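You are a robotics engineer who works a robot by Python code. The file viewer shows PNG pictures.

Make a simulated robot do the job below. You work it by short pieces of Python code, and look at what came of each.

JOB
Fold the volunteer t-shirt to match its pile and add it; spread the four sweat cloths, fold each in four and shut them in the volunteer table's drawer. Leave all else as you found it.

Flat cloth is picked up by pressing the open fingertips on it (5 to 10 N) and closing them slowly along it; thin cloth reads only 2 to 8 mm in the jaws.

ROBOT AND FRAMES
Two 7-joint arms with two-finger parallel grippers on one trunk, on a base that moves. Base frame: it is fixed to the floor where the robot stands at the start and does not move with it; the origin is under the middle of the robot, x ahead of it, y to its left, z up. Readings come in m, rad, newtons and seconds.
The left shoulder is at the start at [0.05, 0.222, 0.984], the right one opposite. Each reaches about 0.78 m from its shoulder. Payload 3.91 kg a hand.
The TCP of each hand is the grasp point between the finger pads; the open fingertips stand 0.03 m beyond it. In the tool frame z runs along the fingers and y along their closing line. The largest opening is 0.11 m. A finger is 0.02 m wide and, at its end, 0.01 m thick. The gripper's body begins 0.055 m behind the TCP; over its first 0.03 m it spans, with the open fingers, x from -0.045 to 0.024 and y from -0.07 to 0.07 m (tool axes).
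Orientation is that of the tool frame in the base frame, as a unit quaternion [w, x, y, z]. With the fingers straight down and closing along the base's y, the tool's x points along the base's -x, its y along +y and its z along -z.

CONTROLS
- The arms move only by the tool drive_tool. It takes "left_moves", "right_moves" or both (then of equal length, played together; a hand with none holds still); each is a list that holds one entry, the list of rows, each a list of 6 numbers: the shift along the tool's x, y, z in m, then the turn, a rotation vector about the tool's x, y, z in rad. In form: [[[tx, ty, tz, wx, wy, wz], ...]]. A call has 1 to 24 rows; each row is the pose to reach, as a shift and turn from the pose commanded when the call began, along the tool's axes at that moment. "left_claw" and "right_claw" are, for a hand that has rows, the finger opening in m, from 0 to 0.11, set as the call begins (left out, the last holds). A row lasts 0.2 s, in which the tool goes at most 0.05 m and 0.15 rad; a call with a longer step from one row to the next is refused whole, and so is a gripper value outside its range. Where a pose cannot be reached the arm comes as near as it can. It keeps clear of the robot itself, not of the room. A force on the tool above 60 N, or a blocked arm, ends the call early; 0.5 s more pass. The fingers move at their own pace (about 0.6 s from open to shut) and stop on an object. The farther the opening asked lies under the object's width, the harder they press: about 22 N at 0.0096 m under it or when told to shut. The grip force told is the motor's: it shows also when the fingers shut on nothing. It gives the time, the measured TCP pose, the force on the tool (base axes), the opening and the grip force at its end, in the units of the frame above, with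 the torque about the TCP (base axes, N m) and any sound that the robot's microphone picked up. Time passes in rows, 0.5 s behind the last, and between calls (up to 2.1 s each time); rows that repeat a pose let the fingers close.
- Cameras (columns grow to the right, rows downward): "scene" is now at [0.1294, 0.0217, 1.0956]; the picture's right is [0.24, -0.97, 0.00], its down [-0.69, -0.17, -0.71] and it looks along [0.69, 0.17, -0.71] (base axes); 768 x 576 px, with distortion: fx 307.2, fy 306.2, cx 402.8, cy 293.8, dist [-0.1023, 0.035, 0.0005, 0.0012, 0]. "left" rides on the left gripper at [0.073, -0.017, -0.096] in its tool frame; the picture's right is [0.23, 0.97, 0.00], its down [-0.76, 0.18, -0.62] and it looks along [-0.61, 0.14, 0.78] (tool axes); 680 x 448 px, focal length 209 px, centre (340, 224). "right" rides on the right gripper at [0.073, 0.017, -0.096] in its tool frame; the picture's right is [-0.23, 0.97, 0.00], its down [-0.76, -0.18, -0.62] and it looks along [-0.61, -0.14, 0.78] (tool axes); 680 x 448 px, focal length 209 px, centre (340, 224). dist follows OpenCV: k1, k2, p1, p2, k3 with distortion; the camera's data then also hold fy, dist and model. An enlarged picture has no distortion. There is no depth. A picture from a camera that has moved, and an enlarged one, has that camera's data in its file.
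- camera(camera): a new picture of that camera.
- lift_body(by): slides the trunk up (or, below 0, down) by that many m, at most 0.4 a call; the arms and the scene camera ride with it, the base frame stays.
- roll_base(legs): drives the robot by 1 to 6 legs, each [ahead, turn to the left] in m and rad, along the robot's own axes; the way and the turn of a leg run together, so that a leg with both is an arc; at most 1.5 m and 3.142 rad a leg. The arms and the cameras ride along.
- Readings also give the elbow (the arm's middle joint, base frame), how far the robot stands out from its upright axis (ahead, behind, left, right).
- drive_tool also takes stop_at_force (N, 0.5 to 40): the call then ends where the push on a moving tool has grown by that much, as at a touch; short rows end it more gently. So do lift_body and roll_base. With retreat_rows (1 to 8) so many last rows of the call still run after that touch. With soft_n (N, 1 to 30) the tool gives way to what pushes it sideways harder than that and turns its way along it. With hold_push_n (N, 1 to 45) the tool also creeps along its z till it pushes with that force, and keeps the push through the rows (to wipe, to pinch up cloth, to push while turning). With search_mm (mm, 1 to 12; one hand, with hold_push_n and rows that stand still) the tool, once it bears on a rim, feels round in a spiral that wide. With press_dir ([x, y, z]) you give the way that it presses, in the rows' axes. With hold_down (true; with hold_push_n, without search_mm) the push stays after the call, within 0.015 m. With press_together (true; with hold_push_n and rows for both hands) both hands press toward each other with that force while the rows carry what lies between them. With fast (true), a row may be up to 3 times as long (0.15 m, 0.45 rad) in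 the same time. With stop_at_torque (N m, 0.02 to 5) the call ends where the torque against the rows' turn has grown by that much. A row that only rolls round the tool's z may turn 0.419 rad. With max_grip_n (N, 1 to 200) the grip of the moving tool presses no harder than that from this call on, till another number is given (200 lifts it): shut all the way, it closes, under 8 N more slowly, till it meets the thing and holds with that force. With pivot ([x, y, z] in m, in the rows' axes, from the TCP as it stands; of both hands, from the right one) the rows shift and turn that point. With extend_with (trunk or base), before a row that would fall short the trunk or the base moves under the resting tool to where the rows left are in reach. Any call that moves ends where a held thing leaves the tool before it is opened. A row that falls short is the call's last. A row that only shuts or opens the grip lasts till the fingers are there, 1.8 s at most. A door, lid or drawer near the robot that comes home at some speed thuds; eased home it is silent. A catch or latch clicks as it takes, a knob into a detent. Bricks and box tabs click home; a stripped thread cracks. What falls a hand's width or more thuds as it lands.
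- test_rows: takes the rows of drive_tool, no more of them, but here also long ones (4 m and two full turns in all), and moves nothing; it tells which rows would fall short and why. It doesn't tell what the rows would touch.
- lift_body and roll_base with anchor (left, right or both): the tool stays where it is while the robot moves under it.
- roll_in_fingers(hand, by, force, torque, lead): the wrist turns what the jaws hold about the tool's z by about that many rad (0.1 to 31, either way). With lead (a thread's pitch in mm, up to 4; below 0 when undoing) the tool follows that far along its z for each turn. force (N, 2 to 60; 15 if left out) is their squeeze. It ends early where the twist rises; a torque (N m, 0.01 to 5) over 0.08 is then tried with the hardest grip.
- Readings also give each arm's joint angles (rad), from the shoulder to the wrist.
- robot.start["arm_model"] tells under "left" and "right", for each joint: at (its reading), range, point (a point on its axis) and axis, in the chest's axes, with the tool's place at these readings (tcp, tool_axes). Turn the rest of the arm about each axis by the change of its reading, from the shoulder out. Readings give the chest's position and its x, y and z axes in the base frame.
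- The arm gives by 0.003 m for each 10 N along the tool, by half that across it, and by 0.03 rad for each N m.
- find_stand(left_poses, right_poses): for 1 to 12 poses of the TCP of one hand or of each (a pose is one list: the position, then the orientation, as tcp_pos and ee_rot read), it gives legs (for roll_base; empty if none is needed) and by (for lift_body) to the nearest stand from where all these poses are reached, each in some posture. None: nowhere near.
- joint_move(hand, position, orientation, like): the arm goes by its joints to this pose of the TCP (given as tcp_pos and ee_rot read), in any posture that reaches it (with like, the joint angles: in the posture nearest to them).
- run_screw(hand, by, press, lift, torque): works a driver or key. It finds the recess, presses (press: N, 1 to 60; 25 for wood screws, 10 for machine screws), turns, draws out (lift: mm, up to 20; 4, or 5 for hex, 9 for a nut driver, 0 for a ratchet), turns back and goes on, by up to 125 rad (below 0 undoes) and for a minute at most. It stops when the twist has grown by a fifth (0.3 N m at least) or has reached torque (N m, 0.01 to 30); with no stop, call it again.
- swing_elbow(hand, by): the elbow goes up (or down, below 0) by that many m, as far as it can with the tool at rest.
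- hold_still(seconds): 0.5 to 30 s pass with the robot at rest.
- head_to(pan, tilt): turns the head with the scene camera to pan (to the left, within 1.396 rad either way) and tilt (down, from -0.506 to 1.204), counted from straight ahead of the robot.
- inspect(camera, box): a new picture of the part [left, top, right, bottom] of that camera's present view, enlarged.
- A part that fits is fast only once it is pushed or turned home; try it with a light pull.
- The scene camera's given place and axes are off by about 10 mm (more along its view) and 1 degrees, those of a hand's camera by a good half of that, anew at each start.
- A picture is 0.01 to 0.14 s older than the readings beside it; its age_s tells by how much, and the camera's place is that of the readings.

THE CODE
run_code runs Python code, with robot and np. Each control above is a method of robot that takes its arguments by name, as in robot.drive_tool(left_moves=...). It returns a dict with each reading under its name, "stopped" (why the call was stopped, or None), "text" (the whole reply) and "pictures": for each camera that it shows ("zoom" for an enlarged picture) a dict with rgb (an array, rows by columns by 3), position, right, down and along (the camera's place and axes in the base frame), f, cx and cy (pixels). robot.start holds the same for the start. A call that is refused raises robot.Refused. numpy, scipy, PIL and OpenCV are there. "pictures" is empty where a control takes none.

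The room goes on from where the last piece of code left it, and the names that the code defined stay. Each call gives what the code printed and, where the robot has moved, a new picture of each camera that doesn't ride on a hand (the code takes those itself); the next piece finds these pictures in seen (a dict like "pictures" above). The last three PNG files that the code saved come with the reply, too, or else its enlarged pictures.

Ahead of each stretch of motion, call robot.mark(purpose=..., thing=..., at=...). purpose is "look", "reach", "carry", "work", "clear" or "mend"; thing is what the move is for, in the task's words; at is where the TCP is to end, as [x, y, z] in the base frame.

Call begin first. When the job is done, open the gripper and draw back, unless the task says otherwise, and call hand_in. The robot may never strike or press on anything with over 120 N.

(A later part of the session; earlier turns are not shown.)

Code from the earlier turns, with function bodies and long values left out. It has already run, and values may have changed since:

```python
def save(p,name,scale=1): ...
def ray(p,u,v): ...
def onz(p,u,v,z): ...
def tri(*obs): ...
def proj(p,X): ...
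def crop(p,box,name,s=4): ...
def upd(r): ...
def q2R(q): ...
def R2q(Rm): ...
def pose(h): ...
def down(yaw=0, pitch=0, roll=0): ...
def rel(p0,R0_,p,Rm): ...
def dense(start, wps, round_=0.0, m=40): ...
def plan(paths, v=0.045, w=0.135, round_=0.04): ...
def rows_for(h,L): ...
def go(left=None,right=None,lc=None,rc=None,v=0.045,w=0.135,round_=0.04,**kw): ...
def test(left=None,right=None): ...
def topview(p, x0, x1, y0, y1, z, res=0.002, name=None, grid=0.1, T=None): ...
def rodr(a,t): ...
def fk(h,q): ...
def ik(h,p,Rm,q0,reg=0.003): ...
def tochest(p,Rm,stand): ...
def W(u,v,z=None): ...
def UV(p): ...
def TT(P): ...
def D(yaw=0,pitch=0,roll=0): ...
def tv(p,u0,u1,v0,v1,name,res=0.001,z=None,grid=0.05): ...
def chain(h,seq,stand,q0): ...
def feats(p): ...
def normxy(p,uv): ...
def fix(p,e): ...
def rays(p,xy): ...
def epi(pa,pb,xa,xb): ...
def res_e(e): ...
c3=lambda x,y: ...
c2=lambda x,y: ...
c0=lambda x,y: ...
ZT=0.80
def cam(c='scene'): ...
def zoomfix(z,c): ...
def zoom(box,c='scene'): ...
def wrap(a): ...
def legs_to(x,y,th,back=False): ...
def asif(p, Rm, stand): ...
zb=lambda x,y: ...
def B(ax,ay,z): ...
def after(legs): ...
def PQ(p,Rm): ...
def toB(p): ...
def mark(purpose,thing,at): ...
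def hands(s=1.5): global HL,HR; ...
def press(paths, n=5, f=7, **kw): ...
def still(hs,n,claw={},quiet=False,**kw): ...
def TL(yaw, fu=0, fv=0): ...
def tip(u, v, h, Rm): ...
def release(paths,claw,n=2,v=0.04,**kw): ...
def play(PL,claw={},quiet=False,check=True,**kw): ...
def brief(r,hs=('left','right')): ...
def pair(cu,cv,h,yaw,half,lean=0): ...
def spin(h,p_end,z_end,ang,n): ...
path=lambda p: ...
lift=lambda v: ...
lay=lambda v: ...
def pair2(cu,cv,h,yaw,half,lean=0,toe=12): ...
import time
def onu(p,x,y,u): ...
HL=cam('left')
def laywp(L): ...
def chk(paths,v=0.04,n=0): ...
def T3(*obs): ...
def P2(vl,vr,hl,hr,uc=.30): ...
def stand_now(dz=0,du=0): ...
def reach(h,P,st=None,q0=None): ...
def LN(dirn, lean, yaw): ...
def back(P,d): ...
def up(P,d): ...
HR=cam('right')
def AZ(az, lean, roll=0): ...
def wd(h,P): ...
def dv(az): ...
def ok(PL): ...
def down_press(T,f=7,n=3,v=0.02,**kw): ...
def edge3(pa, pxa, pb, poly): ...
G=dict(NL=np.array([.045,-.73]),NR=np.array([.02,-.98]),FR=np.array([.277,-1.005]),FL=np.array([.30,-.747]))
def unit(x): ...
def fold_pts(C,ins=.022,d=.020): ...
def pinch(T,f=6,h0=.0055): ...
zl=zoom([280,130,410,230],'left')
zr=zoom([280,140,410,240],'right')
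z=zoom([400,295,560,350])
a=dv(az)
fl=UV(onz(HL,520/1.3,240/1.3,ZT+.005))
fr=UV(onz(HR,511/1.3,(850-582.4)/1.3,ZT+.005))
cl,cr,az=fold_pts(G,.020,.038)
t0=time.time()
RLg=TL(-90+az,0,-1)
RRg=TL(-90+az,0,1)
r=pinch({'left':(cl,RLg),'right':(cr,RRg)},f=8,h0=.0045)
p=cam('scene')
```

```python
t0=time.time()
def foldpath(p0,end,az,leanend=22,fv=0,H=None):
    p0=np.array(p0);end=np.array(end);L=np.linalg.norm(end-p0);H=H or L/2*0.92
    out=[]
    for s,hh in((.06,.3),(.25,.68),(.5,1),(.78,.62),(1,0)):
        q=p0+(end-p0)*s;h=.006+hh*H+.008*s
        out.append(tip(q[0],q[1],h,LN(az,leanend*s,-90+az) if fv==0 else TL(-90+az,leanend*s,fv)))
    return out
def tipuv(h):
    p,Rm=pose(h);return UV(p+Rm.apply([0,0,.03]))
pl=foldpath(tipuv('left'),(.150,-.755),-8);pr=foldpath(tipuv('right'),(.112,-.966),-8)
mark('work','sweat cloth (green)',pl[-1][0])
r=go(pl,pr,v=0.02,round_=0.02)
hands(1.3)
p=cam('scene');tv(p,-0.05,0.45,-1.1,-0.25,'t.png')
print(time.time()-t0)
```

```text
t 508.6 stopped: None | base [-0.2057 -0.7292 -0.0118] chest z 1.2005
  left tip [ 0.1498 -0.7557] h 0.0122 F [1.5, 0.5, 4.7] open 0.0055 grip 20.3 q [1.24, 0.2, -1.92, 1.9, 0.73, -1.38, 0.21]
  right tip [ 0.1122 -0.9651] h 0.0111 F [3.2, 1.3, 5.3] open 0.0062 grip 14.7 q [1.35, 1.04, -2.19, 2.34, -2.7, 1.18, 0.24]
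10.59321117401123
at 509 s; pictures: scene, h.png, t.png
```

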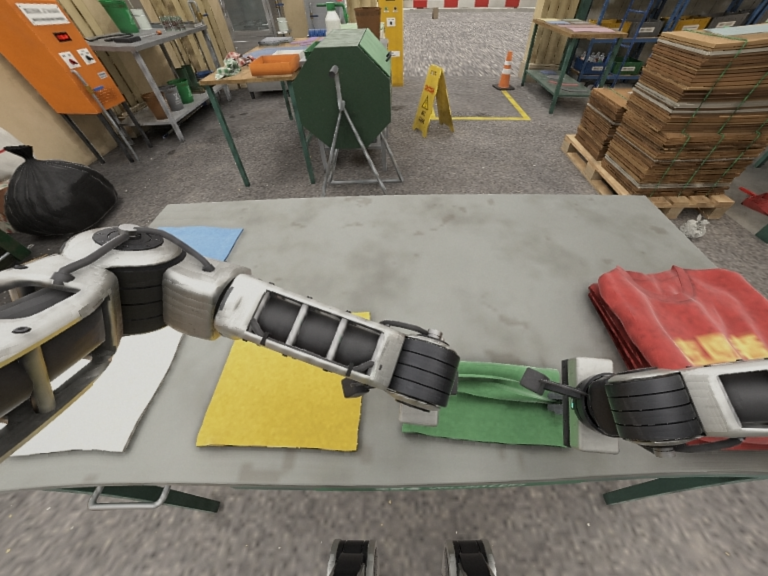

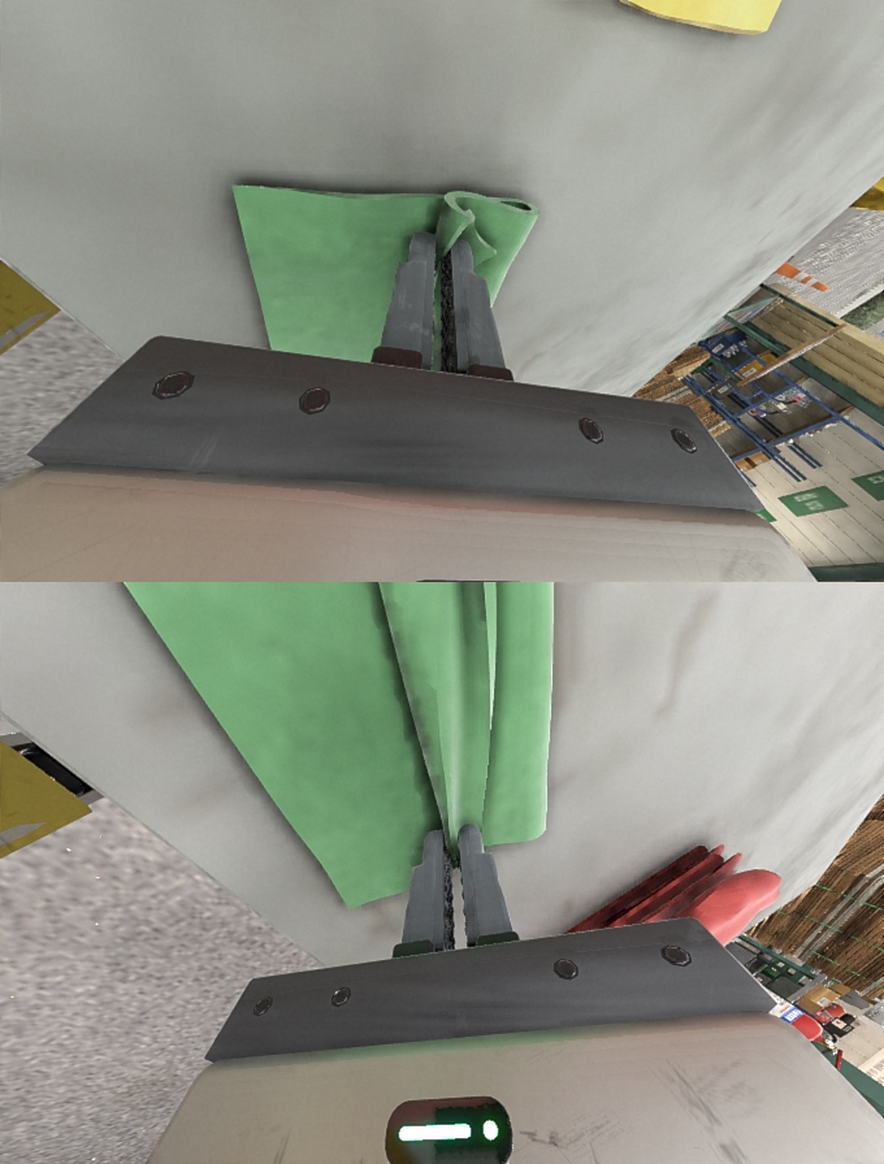

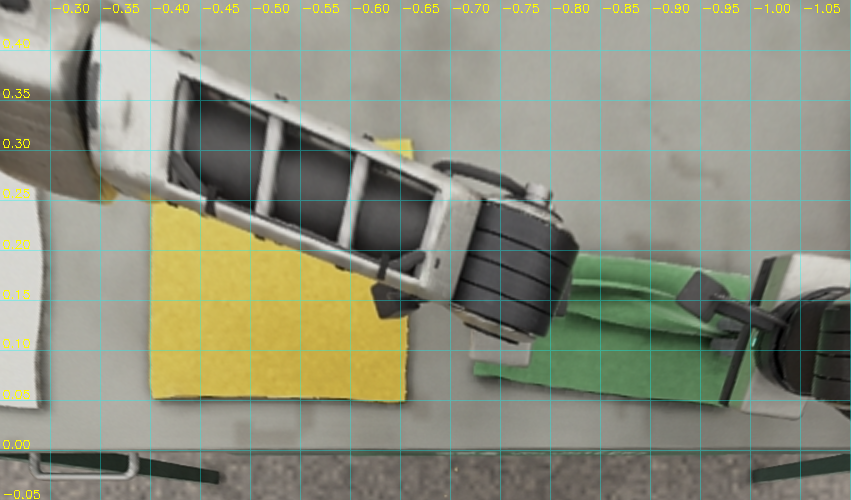

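```python
t0=time.time()
cl=tipuv('left');cr=tipuv('right');a=dv(-8)
r=go([tip(*cl,.019,LN(-8,20,-98))],[tip(*cr,.019,LN(-8,20,-98))])
def wipe(c,az,l0=20,back=.035):
    a=dv(az)
    return [tip(*(c-a*back*.45),.036,LN(az,l0*.6,-90+az)),tip(*(c-a*back),.058,LN(az,l0*.25,-90+az)),tip(*(c-a*back),.085,LN(az,0,-90+az))]
pl=wipe(cl,-8);pr=wipe(cr,-8)
mark('clear','sweat cloth (green)',pl[-1][0])
r=release({'left':pl,'right':pr},0.045,n=1,v=0.02)
hands(1.3)
z=zoom([390,340,590,470]);save(z,'z.png',1.4)
p=cam('scene');tv(p,-0.05,0.45,-1.1,-0.25,'t.png')
print(time.time()-t0)
```

```text
t 509.4 stopped: None | base [-0.2059 -0.7292 -0.0118] chest z 1.2003
  left tip [ 0.1499 -0.7554] h 0.0178 F [1.0, -0.5, 1.5] open 0.0055 grip 20.5 q [1.25, 0.2, -1.89, 1.9, 0.79, -1.38, 0.18]
  right tip [ 0.1111 -0.9655] h 0.0175 F [1.2, 1.9, -0.2] open 0.0059 grip 14.1 q [1.39, 1.05, -2.17, 2.34, -2.6, 1.17, 0.19]
t 511.1 stopped: None | base [-0.2058 -0.7291 -0.0118] chest z 1.2033
  left tip [ 0.1145 -0.7503] h 0.0853 F [0.7, -0.1, 1.6] open 0.0452 grip 0.1 q [1.34, 0.24, -1.68, 1.9, 1.31, -1.49, -0.02]
  right tip [ 0.0781 -0.9612] h 0.0856 F [1.2, 2.9, -0.6] open 0.0449 grip 0.2 q [1.64, 1.12, -2.08, 2.37, -1.88, 1.24, -0.15]
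8.054126501083374
at 511 s; pictures: scene, h.png, z.png, t.png
```

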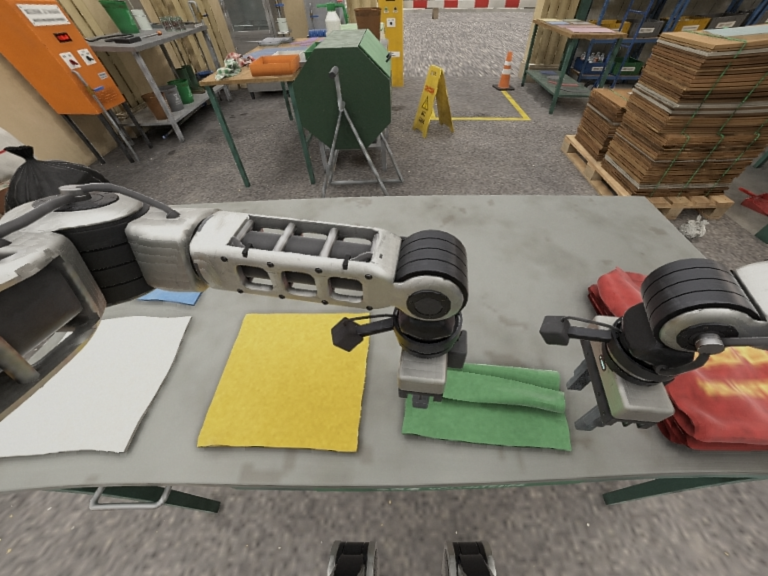

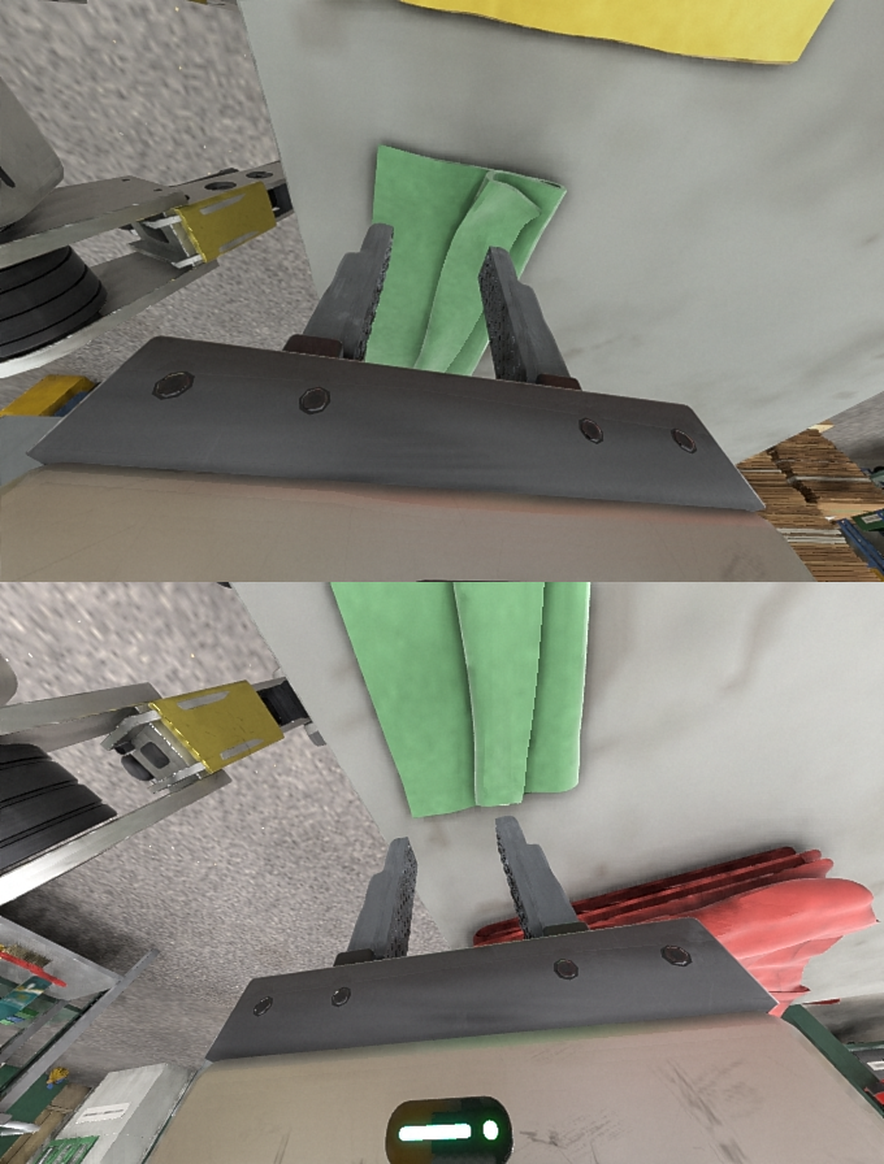

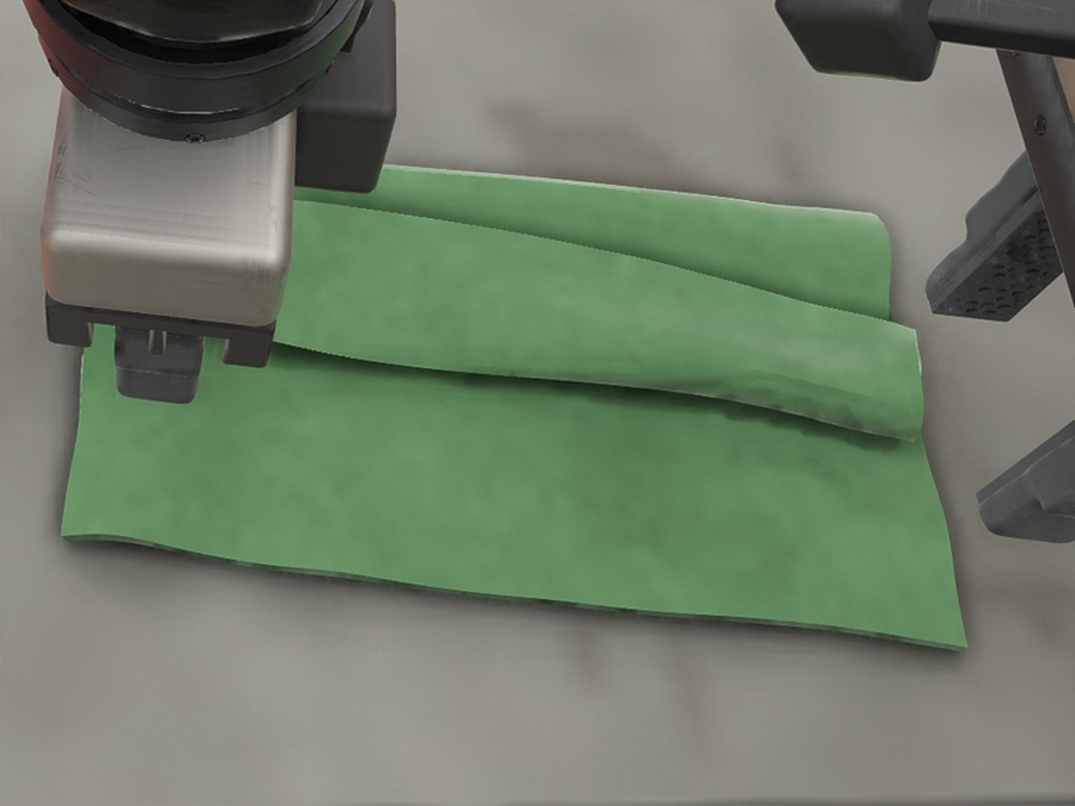

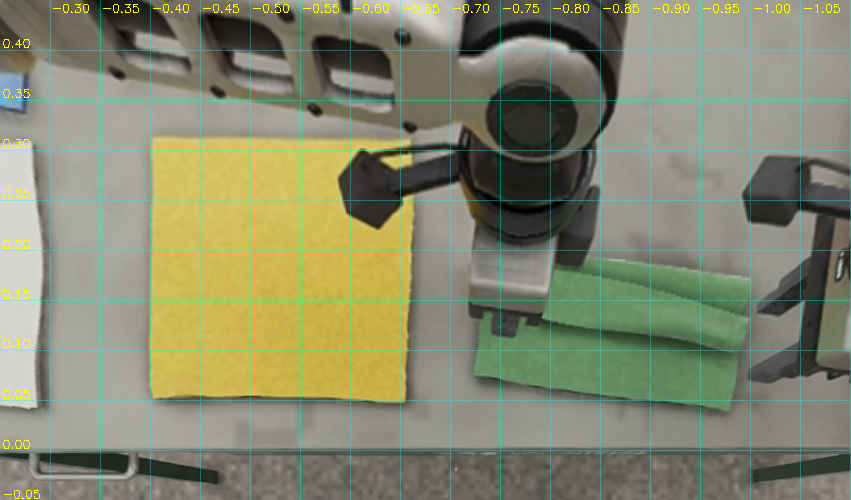

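```python
s=1.4
for n,px,h in[('free L',(300,200),.016),('free M',(600,250),.016),('free R',(915,328),.016),('main L',(390,166),.011),('main M',(620,186),.011),('main R',(878,213),.011),('hemfold L',(280,343),.016),('hemfold M',(600,384),.016),('hemfold R',(912,440),.016),('NL',(62,537),.005),('NR',(967,647),.005)]:
    print(n,UV(onz(z,px[0]/s,px[1]/s,ZT+h)).round(3))
print(T3((z,915/s,328/s),(HR,523/1.3,(802-582.4)/1.3)),T3((z,912/s,440/s),(HR,477/1.3,(806-582.4)/1.3)),T3((z,878/s,213/s),(HR,578/1.3,(788-582.4)/1.3)),T3((z,967/s,647/s),(HR,412/1.3,(817-582.4)/1.3)))
zl=zoom([340,110,460,200],'left');save(zl,'zl.png',1.3)
```

```text
free L [ 0.172 -0.804]
free M [ 0.153 -0.899]
free R [ 0.125 -0.99 ]
main L [ 0.187 -0.836]
main M [ 0.178 -0.912]
main R [ 0.167 -0.995]
hemfold L [ 0.124 -0.792]
hemfold M [ 0.11  -0.888]
hemfold R [ 0.091 -0.977]
NL [ 0.072 -0.724]
NR [ 0.038 -0.977]
(array([ 0.1351, -1.0048, -0.0077]), array([0.0014, 0.0014])) (array([ 0.098 , -0.9904, -0.0035]), array([0.0031, 0.0031])) (array([ 0.188 , -1.0217, -0.0327]), array([0.0021, 0.0021])) (array([ 0.041 , -0.9842, -0.0076]), array([0.0007, 0.0007]))
at 511 s; pictures: zl.png
```

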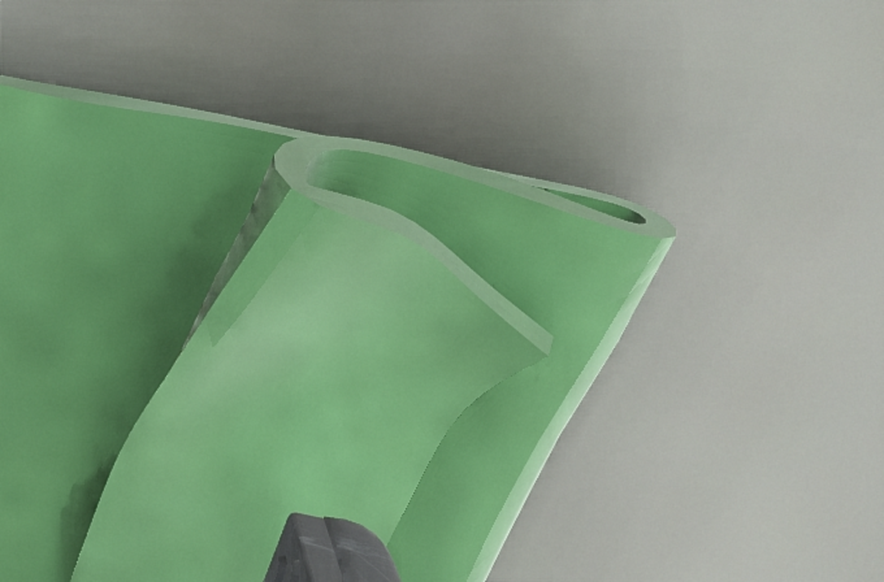

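```python
t0=time.time()
a=dv(-8)
def plow(c0,fv):
    Rm=TL(-98,-12,fv);c0=np.array(c0)
    return [tip(*(c0+a*s),h,Rm) for s,h in((.032,.045),(.028,.021),(.012,.015),(-.02,.0135),(-.065,.0145),(-.085,.022),(-.09,.06))]
pl=plow((.175,-.787),-8);pr=plow((.140,-.948),8)
s=chk({'left':pl,'right':pr});print(s)
if s.startswith('ok'):
    mark('mend','sweat cloth (green)',pl[-2][0])
    r=go(pl[:1],pr[:1],lc=0.0,rc=0.0,v=0.035)
    r=go(pl[1:],pr[1:],v=0.016,round_=0.008)
    hands(1.3)
    z=zoom([390,340,590,470]);save(z,'z.png',1.4)
    p=cam('scene');tv(p,-0.05,0.45,-1.1,-0.25,'t.png')
print(time.time()-t0)
```

```text
ok 8
t 512.3 stopped: None | base [-0.2057 -0.7292 -0.0118] chest z 1.2031
  left tip [ 0.2069 -0.7919] h 0.0452 F [0.0, 0.9, 0.5] open 0.0 grip 17.6 q [1.23, 0.09, -1.57, 1.24, 1.5, -1.39, -0.57]
  right tip [ 0.1715 -0.9515] h 0.0440 F [0.9, -0.1, 2.9] open 0.0 grip 17.2 q [1.5, 0.88, -1.97, 1.75, -1.43, 1.17, -0.64]
t 514.9 stopped: None | base [-0.2059 -0.7292 -0.0118] chest z 1.2017
  left tip [ 0.0857 -0.7742] h 0.0600 F [0.3, 1.0, 0.3] open 0.0 grip 17.5 q [1.21, 0.26, -1.63, 1.82, 1.4, -1.37, -0.14]
  right tip [ 0.0507 -0.9368] h 0.0596 F [1.1, 1.8, -1.1] open 0.0 grip 17.4 q [1.56, 1.08, -2.08, 2.26, -1.66, 1.13, -0.3]
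10.657573699951172
at 515 s; pictures: scene, h.png, z.png, t.png
```

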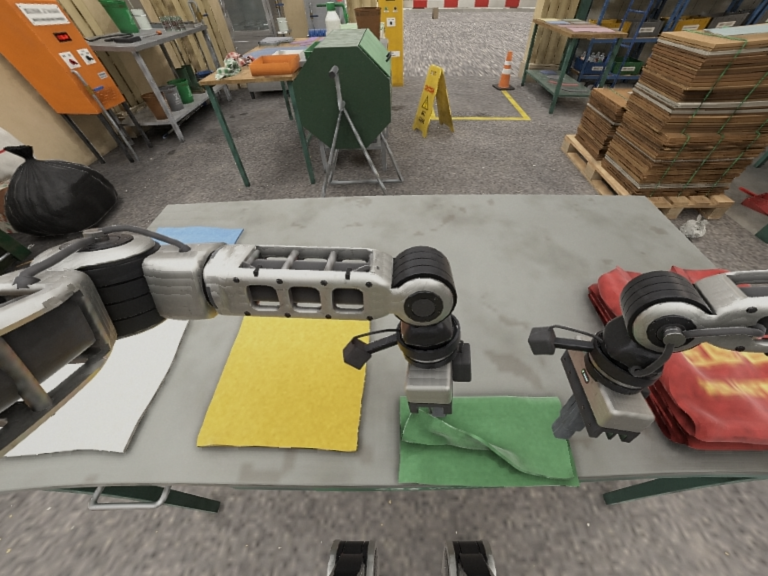

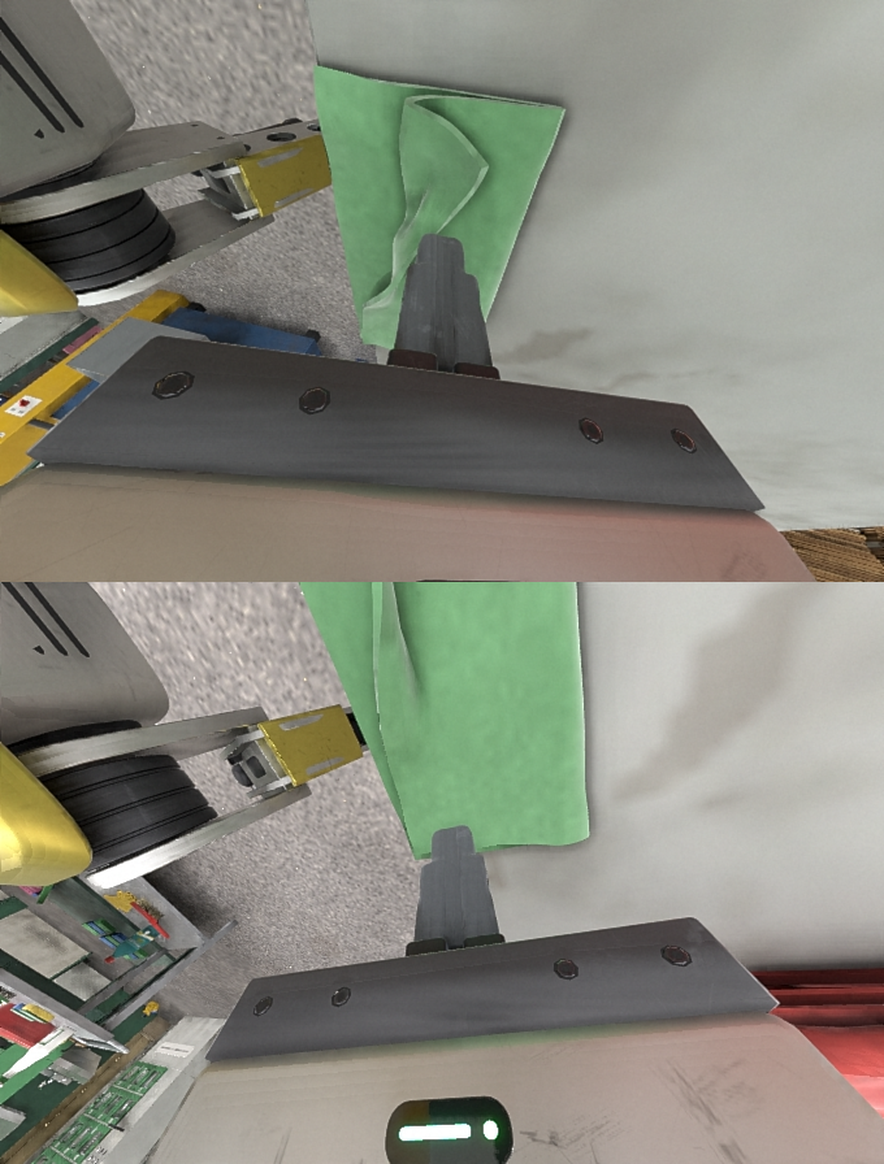

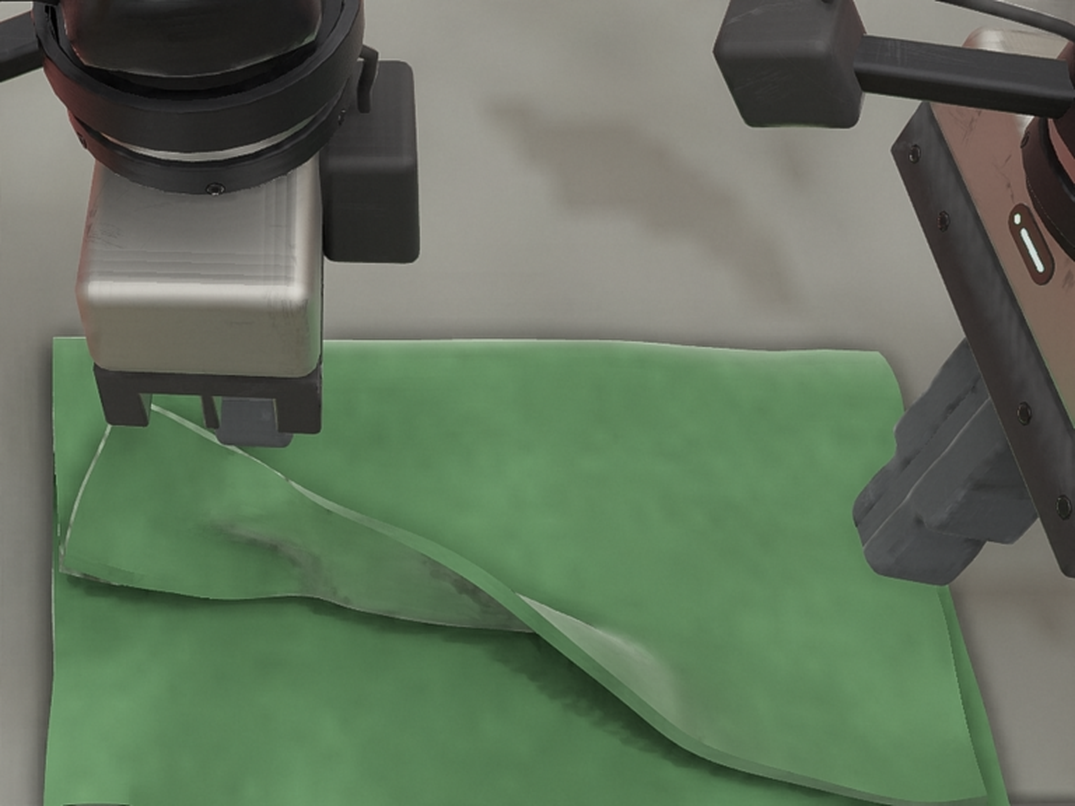

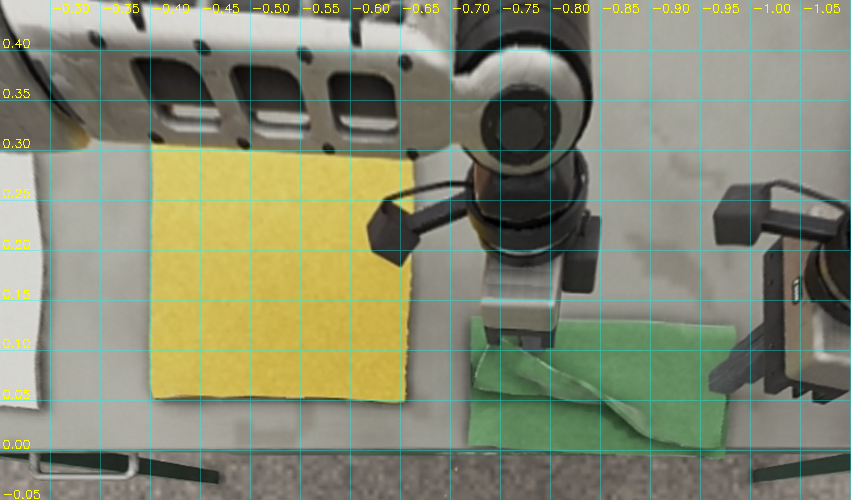

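```python
zl=zoom([230,35,450,215],'left');save(zl,'zl.png',1.4)
z=zoom([385,385,505,490]);save(z,'z.png',1.4)
```

```text
at 515 s; pictures: zl.png, z.png
```

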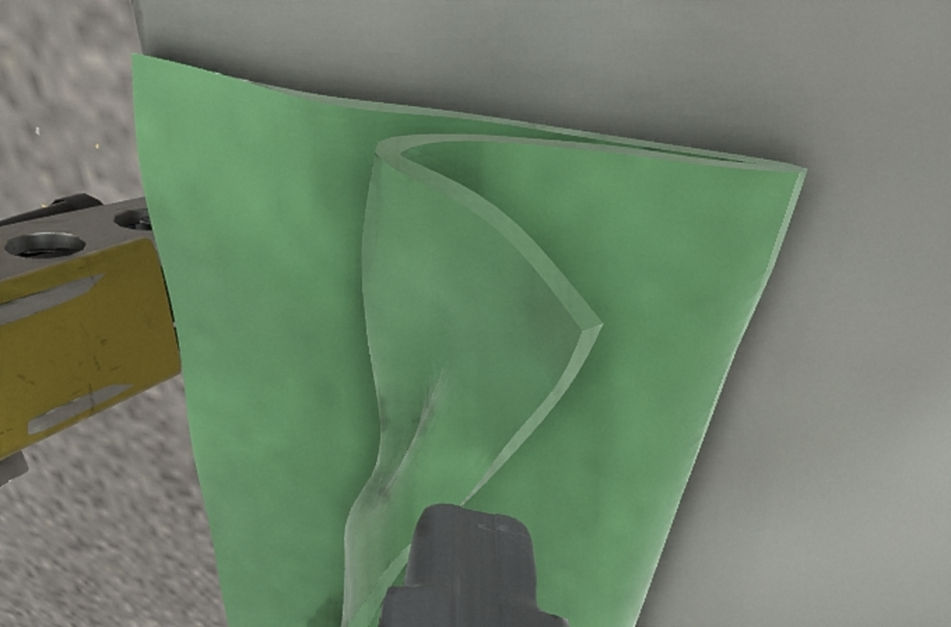

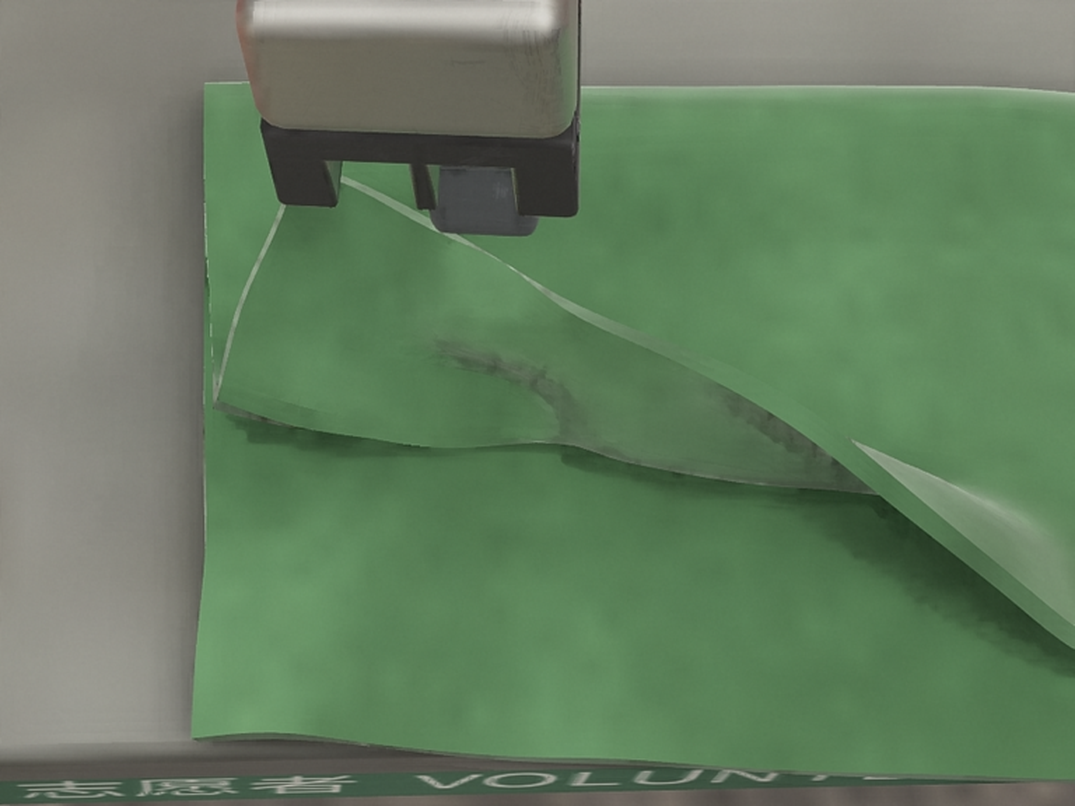

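```python
s=1.4
print('corner',T3((z,305/s,162/s),(zl,595/s,326/s)))
print('hem fold end',T3((z,215/s,403/s),(zl,377/s,152/s)))
print('main fold end',T3((z,205/s,85/s),(zl,805/s,170/s)))
print('NL',T3((z,193/s,738/s),(zl,134/s,55/s)))
fe=np.array([(595,326),(560,395),(500,465),(410,550),(350,620)])/s
for px in[(380,200),(470,243),(560,300),(680,358),(790,425)]: print(px,edge3(z,(px[0]/s,px[1]/s),zl,fe))
```

```text
corner (array([ 0.1011, -0.7408,  0.0297]), array([0.0031, 0.0031]))
hem fold end (array([ 0.0562, -0.7203,  0.0247]), array([0.0035, 0.0035]))
main fold end (array([ 0.1353, -0.7193, -0.0118]), array([0.0028, 0.0028]))
NL (array([ 0.0021, -0.7146,  0.0094]), array([0.0041, 0.0041]))
(380, 200) (array([ 0.0881, -0.7572,  0.0499]), 2.5362799076112434e-05)
(470, 243) (array([ 0.0721, -0.7721,  0.0717]), 1.762163714251315e-05)
(560, 300) (array([ 0.0636, -0.7887,  0.0651]), 4.953410412009453e-06)
(680, 358) (array([ 0.0557, -0.8112,  0.0499]), 0.0019811312429971837)
(790, 425) (array([ 0.0479, -0.8339,  0.0289]), 0.0032414849479576705)
at 515 s; pictures: none, as the robot has not moved
```

```python
t0=time.time()
RRh=TL(-90,0,8);RLh=TL(-100,-12,-6)
pl=[tip(.112,-.775,.062,RLh),tip(.120,-.768,.045,RLh),tip(.118,-.764,.022,RLh)]
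pr=[tip(.066,-.93,.05,RRh),tip(.066,-.928,.03,RRh),tip(.066,-.928,.0075,RRh)]
mark('mend','sweat cloth (green)',tip(.025,-.745,.026,RLh)[0])
r=go(pl,pr,rc=0.06,v=0.018,round_=0.01)
pl=[tip(.075,-.752,.022,RLh),tip(.05,-.748,.026,RLh),tip(.022,-.745,.026,RLh),tip(.015,-.745,.06,RLh)]
r=go(left=pl,v=0.016,round_=0.01)
z=zoom([385,375,595,500]);save(z,'z.png',1.4)
hands(1.2)
print(time.time()-t0)
```

```text
t 516.8 stopped: None | base [-0.2058 -0.7292 -0.0118] chest z 1.2006
  left tip [ 0.1185 -0.7639] h 0.0219 F [-0.5, -0.3, 1.5] open 0.0 grip 16.8 q [1.19, 0.24, -1.68, 1.65, 1.4, -1.33, -0.32]
  right tip [ 0.066  -0.9274] h 0.0084 F [0.6, 0.4, 3.2] open 0.0601 grip 0.1 q [1.43, 1.02, -2.16, 2.26, -2.09, 0.96, -0.21]
t 519.0 stopped: None | base [-0.2058 -0.7292 -0.0118] chest z 1.2004
  left tip [ 0.0142 -0.7448] h 0.0600 F [-0.7, 1.4, -0.4] open 0.0 grip 17.2 q [1.18, 0.32, -1.69, 2.1, 1.3, -1.4, 0.06]
12.133580446243286
at 519 s; pictures: scene, z.png, h.png
```

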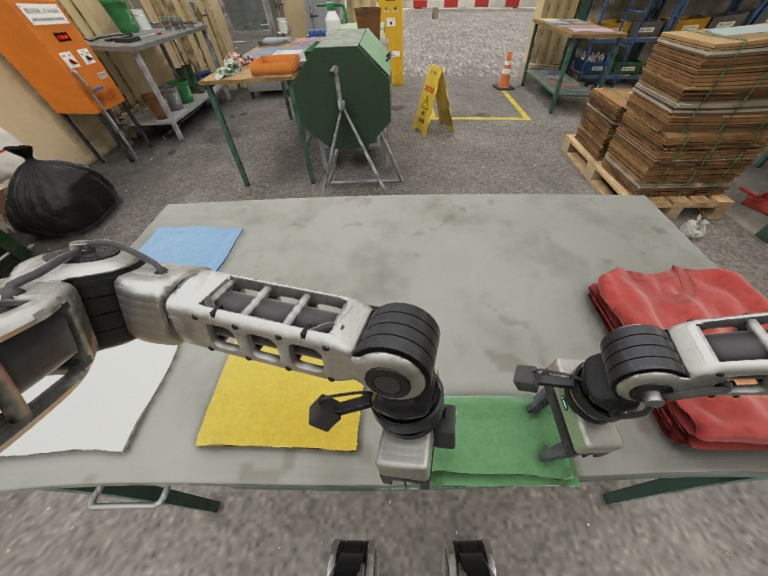

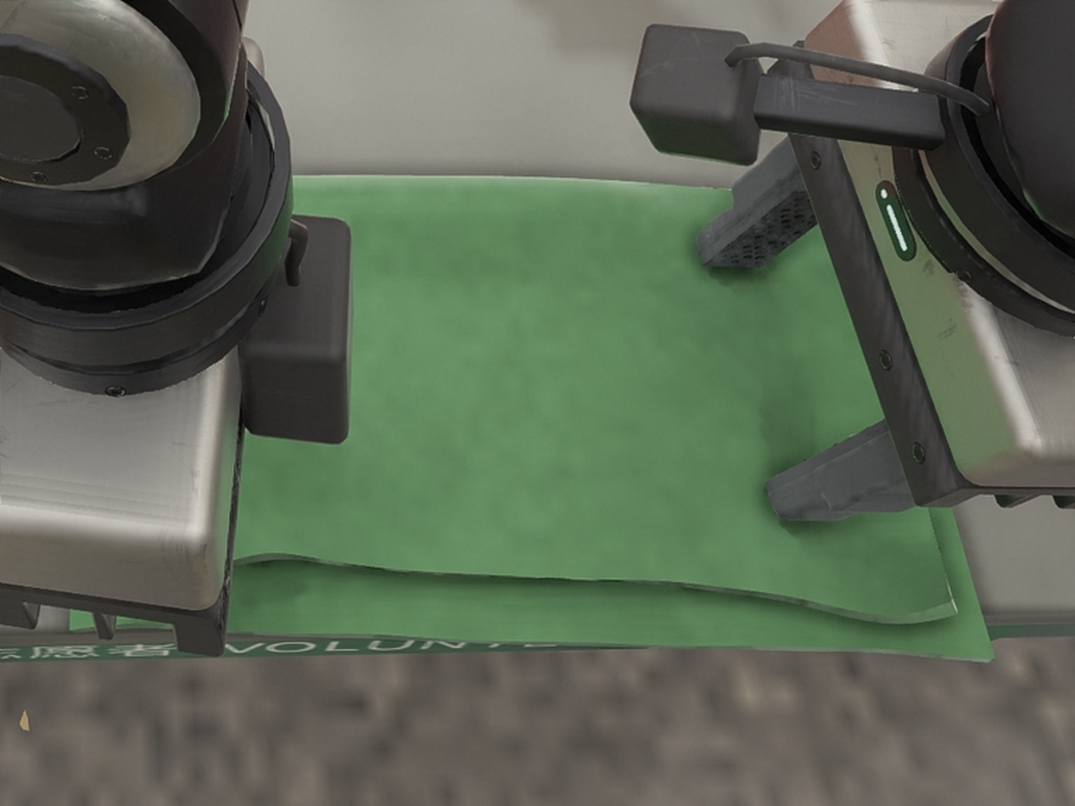

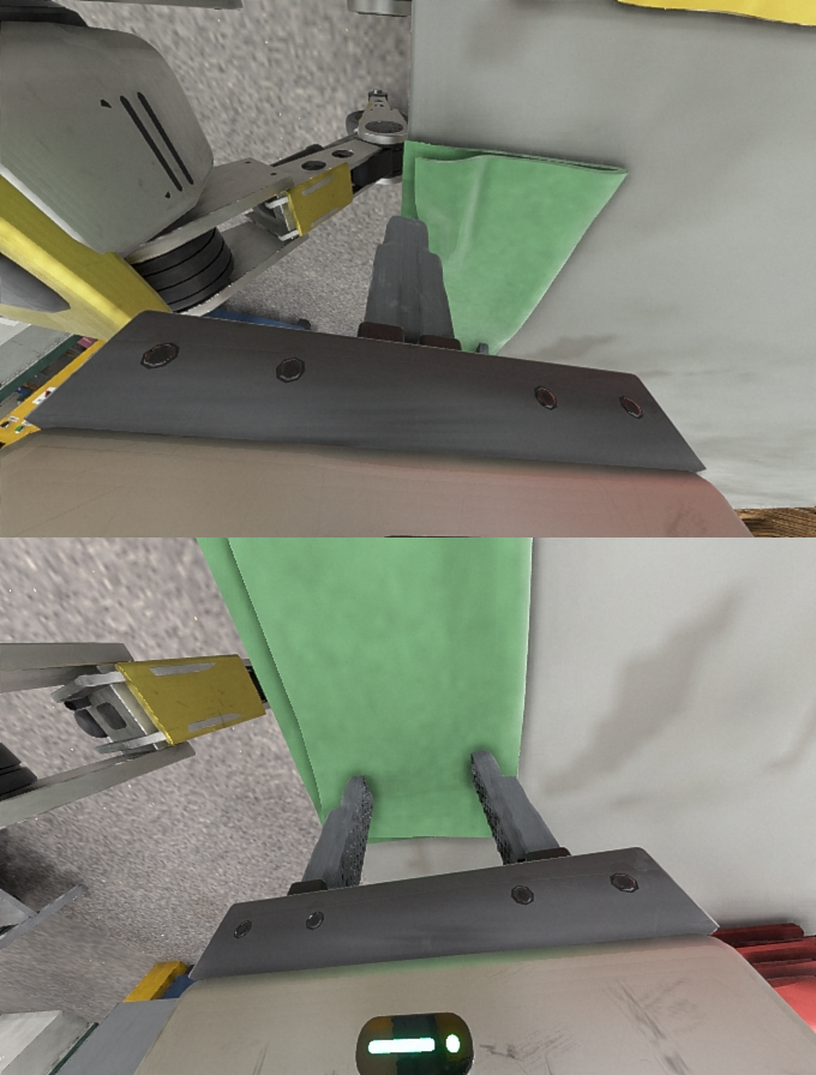

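```python
t0=time.time()
um=.181
RLy=TL(-90,0,-2);RRy=TL(-90,0,4)
cl=np.array([um+.001,-.437]);cr=np.array([um-.001,-.622])
pl=[tip(.04,-.70,.07,TL(-98,-8,-5)),tip(cl[0]-.015,cl[1]-.03,.06,RLy),tip(*cl,.03,RLy)]
pr=[tip(.066,-.925,.05,TL(-90,0,8)),tip(cr[0]-.015,cr[1]-.03,.06,RRy),tip(*cr,.03,RRy)]
s=chk({'left':pl,'right':pr});print(s)
if s.startswith('ok'):
    mark('reach','sweat cloth (yellow)',tip(*cl,.005,RLy)[0])
    r=go(pl,pr,lc=0.056,rc=0.056,v=0.04)
    r=pinch({'left':(cl,RLy),'right':(cr,RRy)},f=8,h0=.0045)
    hands(1.2)
    p=cam('scene');tv(p,-0.05,0.45,-1.1,-0.25,'t.png')
print(time.time()-t0)
```

```text
ok 10
t 521.6 stopped: None | base [-0.2059 -0.7292 -0.0138] chest z 1.2013
  left tip [ 0.1839 -0.4376] h 0.0306 F [0.8, 0.9, 2.7] open 0.0562 grip 0.1 q [1.26, 1.13, -1.7, 1.87, 1.33, -1.2, -0.78]
  right tip [ 0.1788 -0.6223] h 0.0297 F [-0.3, 1.4, 0.5] open 0.0562 grip 0.0 q [1.36, -0.1, -1.85, 1.31, -1.7, 1.21, -0.12]
t 522.5 stopped: None | base [-0.2058 -0.7292 -0.0118] chest z 1.2014
  left tip [ 0.1819 -0.4375] h 0.0050 F [0.3, 0.7, 3.5] open 0.0562 grip 0.0 q [1.2, 1.11, -1.72, 1.83, 1.3, -1.14, -0.78]
  right tip [ 0.1812 -0.6219] h 0.0050 F [-0.5, 2.4, 3.4] open 0.0562 grip 0.1 q [1.32, -0.12, -1.88, 1.25, -1.73, 1.17, -0.15]
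t 525.4 stopped: None | base [-0.2058 -0.7291 -0.0118] chest z 1.2013
  left tip [ 0.1818 -0.438 ] h 0.0037 F [0.6, 1.3, 8.0] open 0.0055 grip 13.2 q [1.19, 1.11, -1.71, 1.83, 1.29, -1.13, -0.77]
  right tip [ 0.1804 -0.6209] h 0.0043 F [0.5, 0.8, 9.3] open 0.0047 grip 21.2 q [1.31, -0.12, -1.87, 1.25, -1.73, 1.17, -0.15]
17.12758231163025
at 525 s; pictures: scene, h.png, t.png
```

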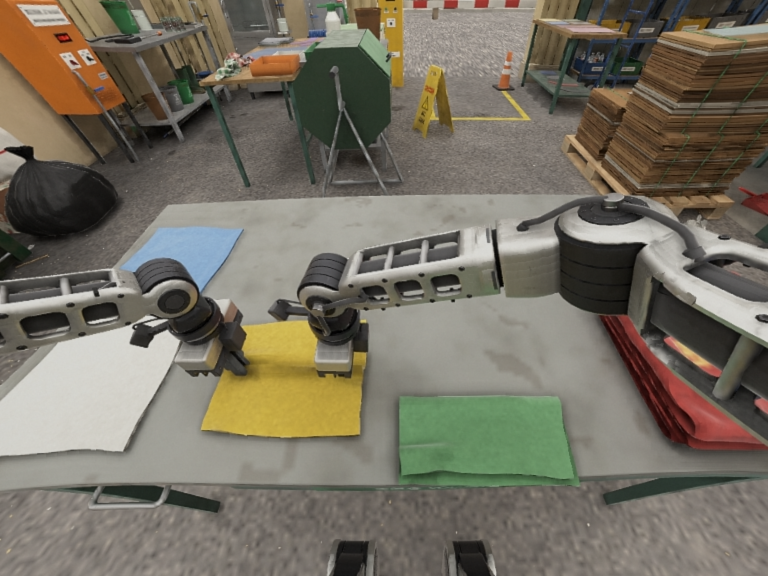

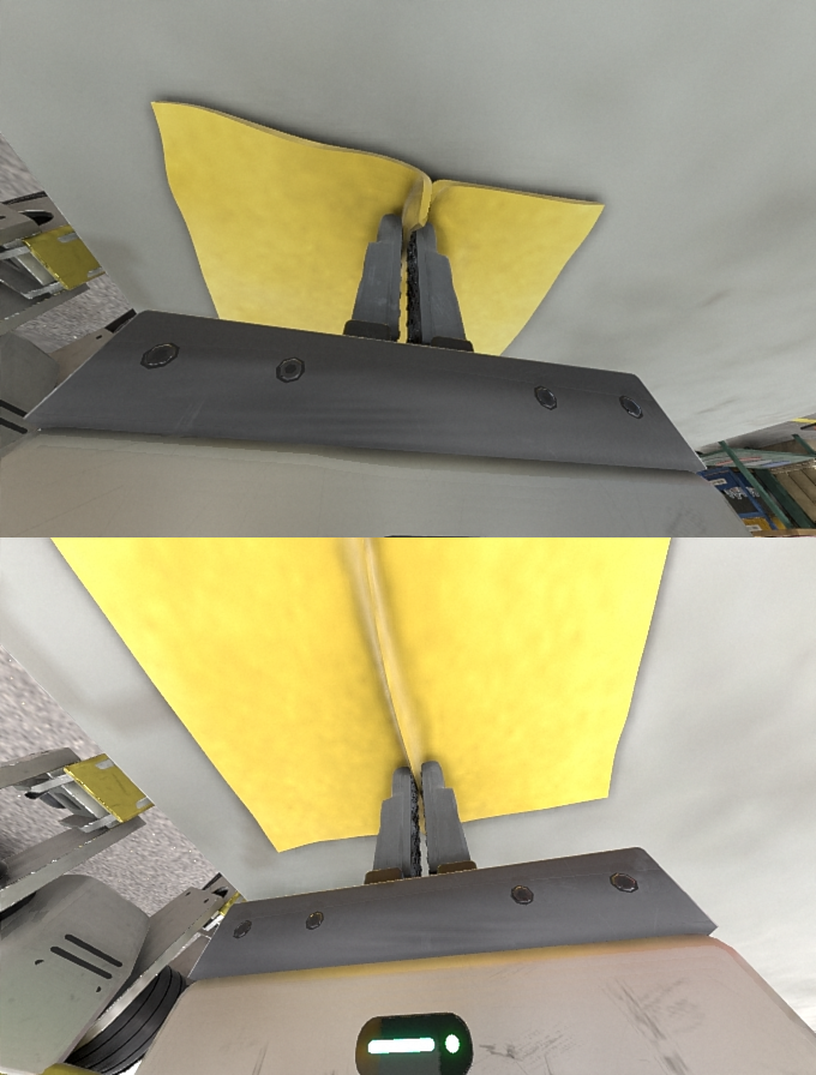

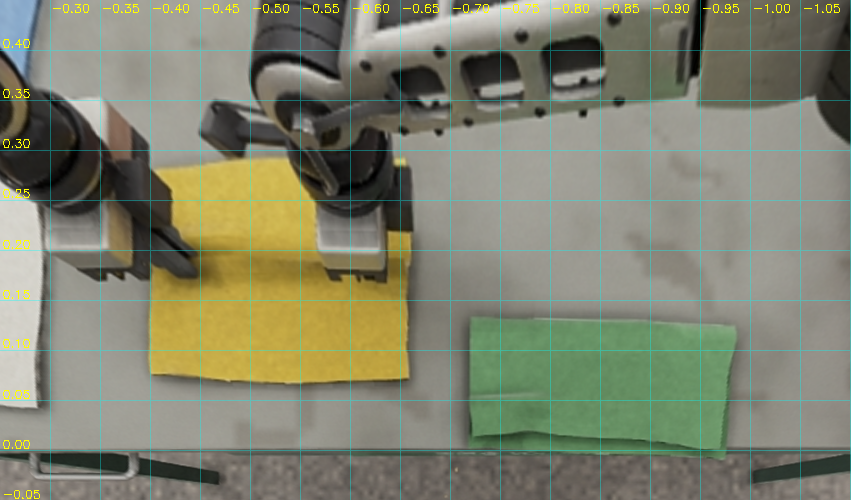

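```python
t0=time.time()
def both(L,vl,vr,az=0,fl=-2,fr=4):
    return [tip(u,vl,h,TL(-90+az,l,fl)) for u,h,l in L],[tip(u,vr,h,TL(-90+az,l,fr)) for u,h,l in L]
pl,pr=both([(.185,.06,6),(.205,.125,18),(.25,.135,28)],-.438,-.621)
mark('work','sweat cloth (yellow)',tip(.115,-.438,.018,TL(-90,28,-2))[0])
r=go(pl,pr,v=0.03,round_=0.02)
hands(1.2)
print(time.time()-t0)
```

```text
t 527.2 stopped: None | base [-0.2059 -0.7292 -0.0118] chest z 1.2013
  left tip [ 0.2507 -0.4375] h 0.1331 F [0.3, 1.0, 1.9] open 0.0047 grip 21.4 q [1.31, 1.3, -1.55, 2.12, 1.02, -1.09, -0.61]
  right tip [ 0.2503 -0.6212] h 0.1318 F [0.4, 0.7, -0.5] open 0.0043 grip 22.1 q [1.62, -0.1, -1.87, 1.53, -2.02, 1.25, 0.18]
11.596700191497803
at 529 s; pictures: scene, h.png
```

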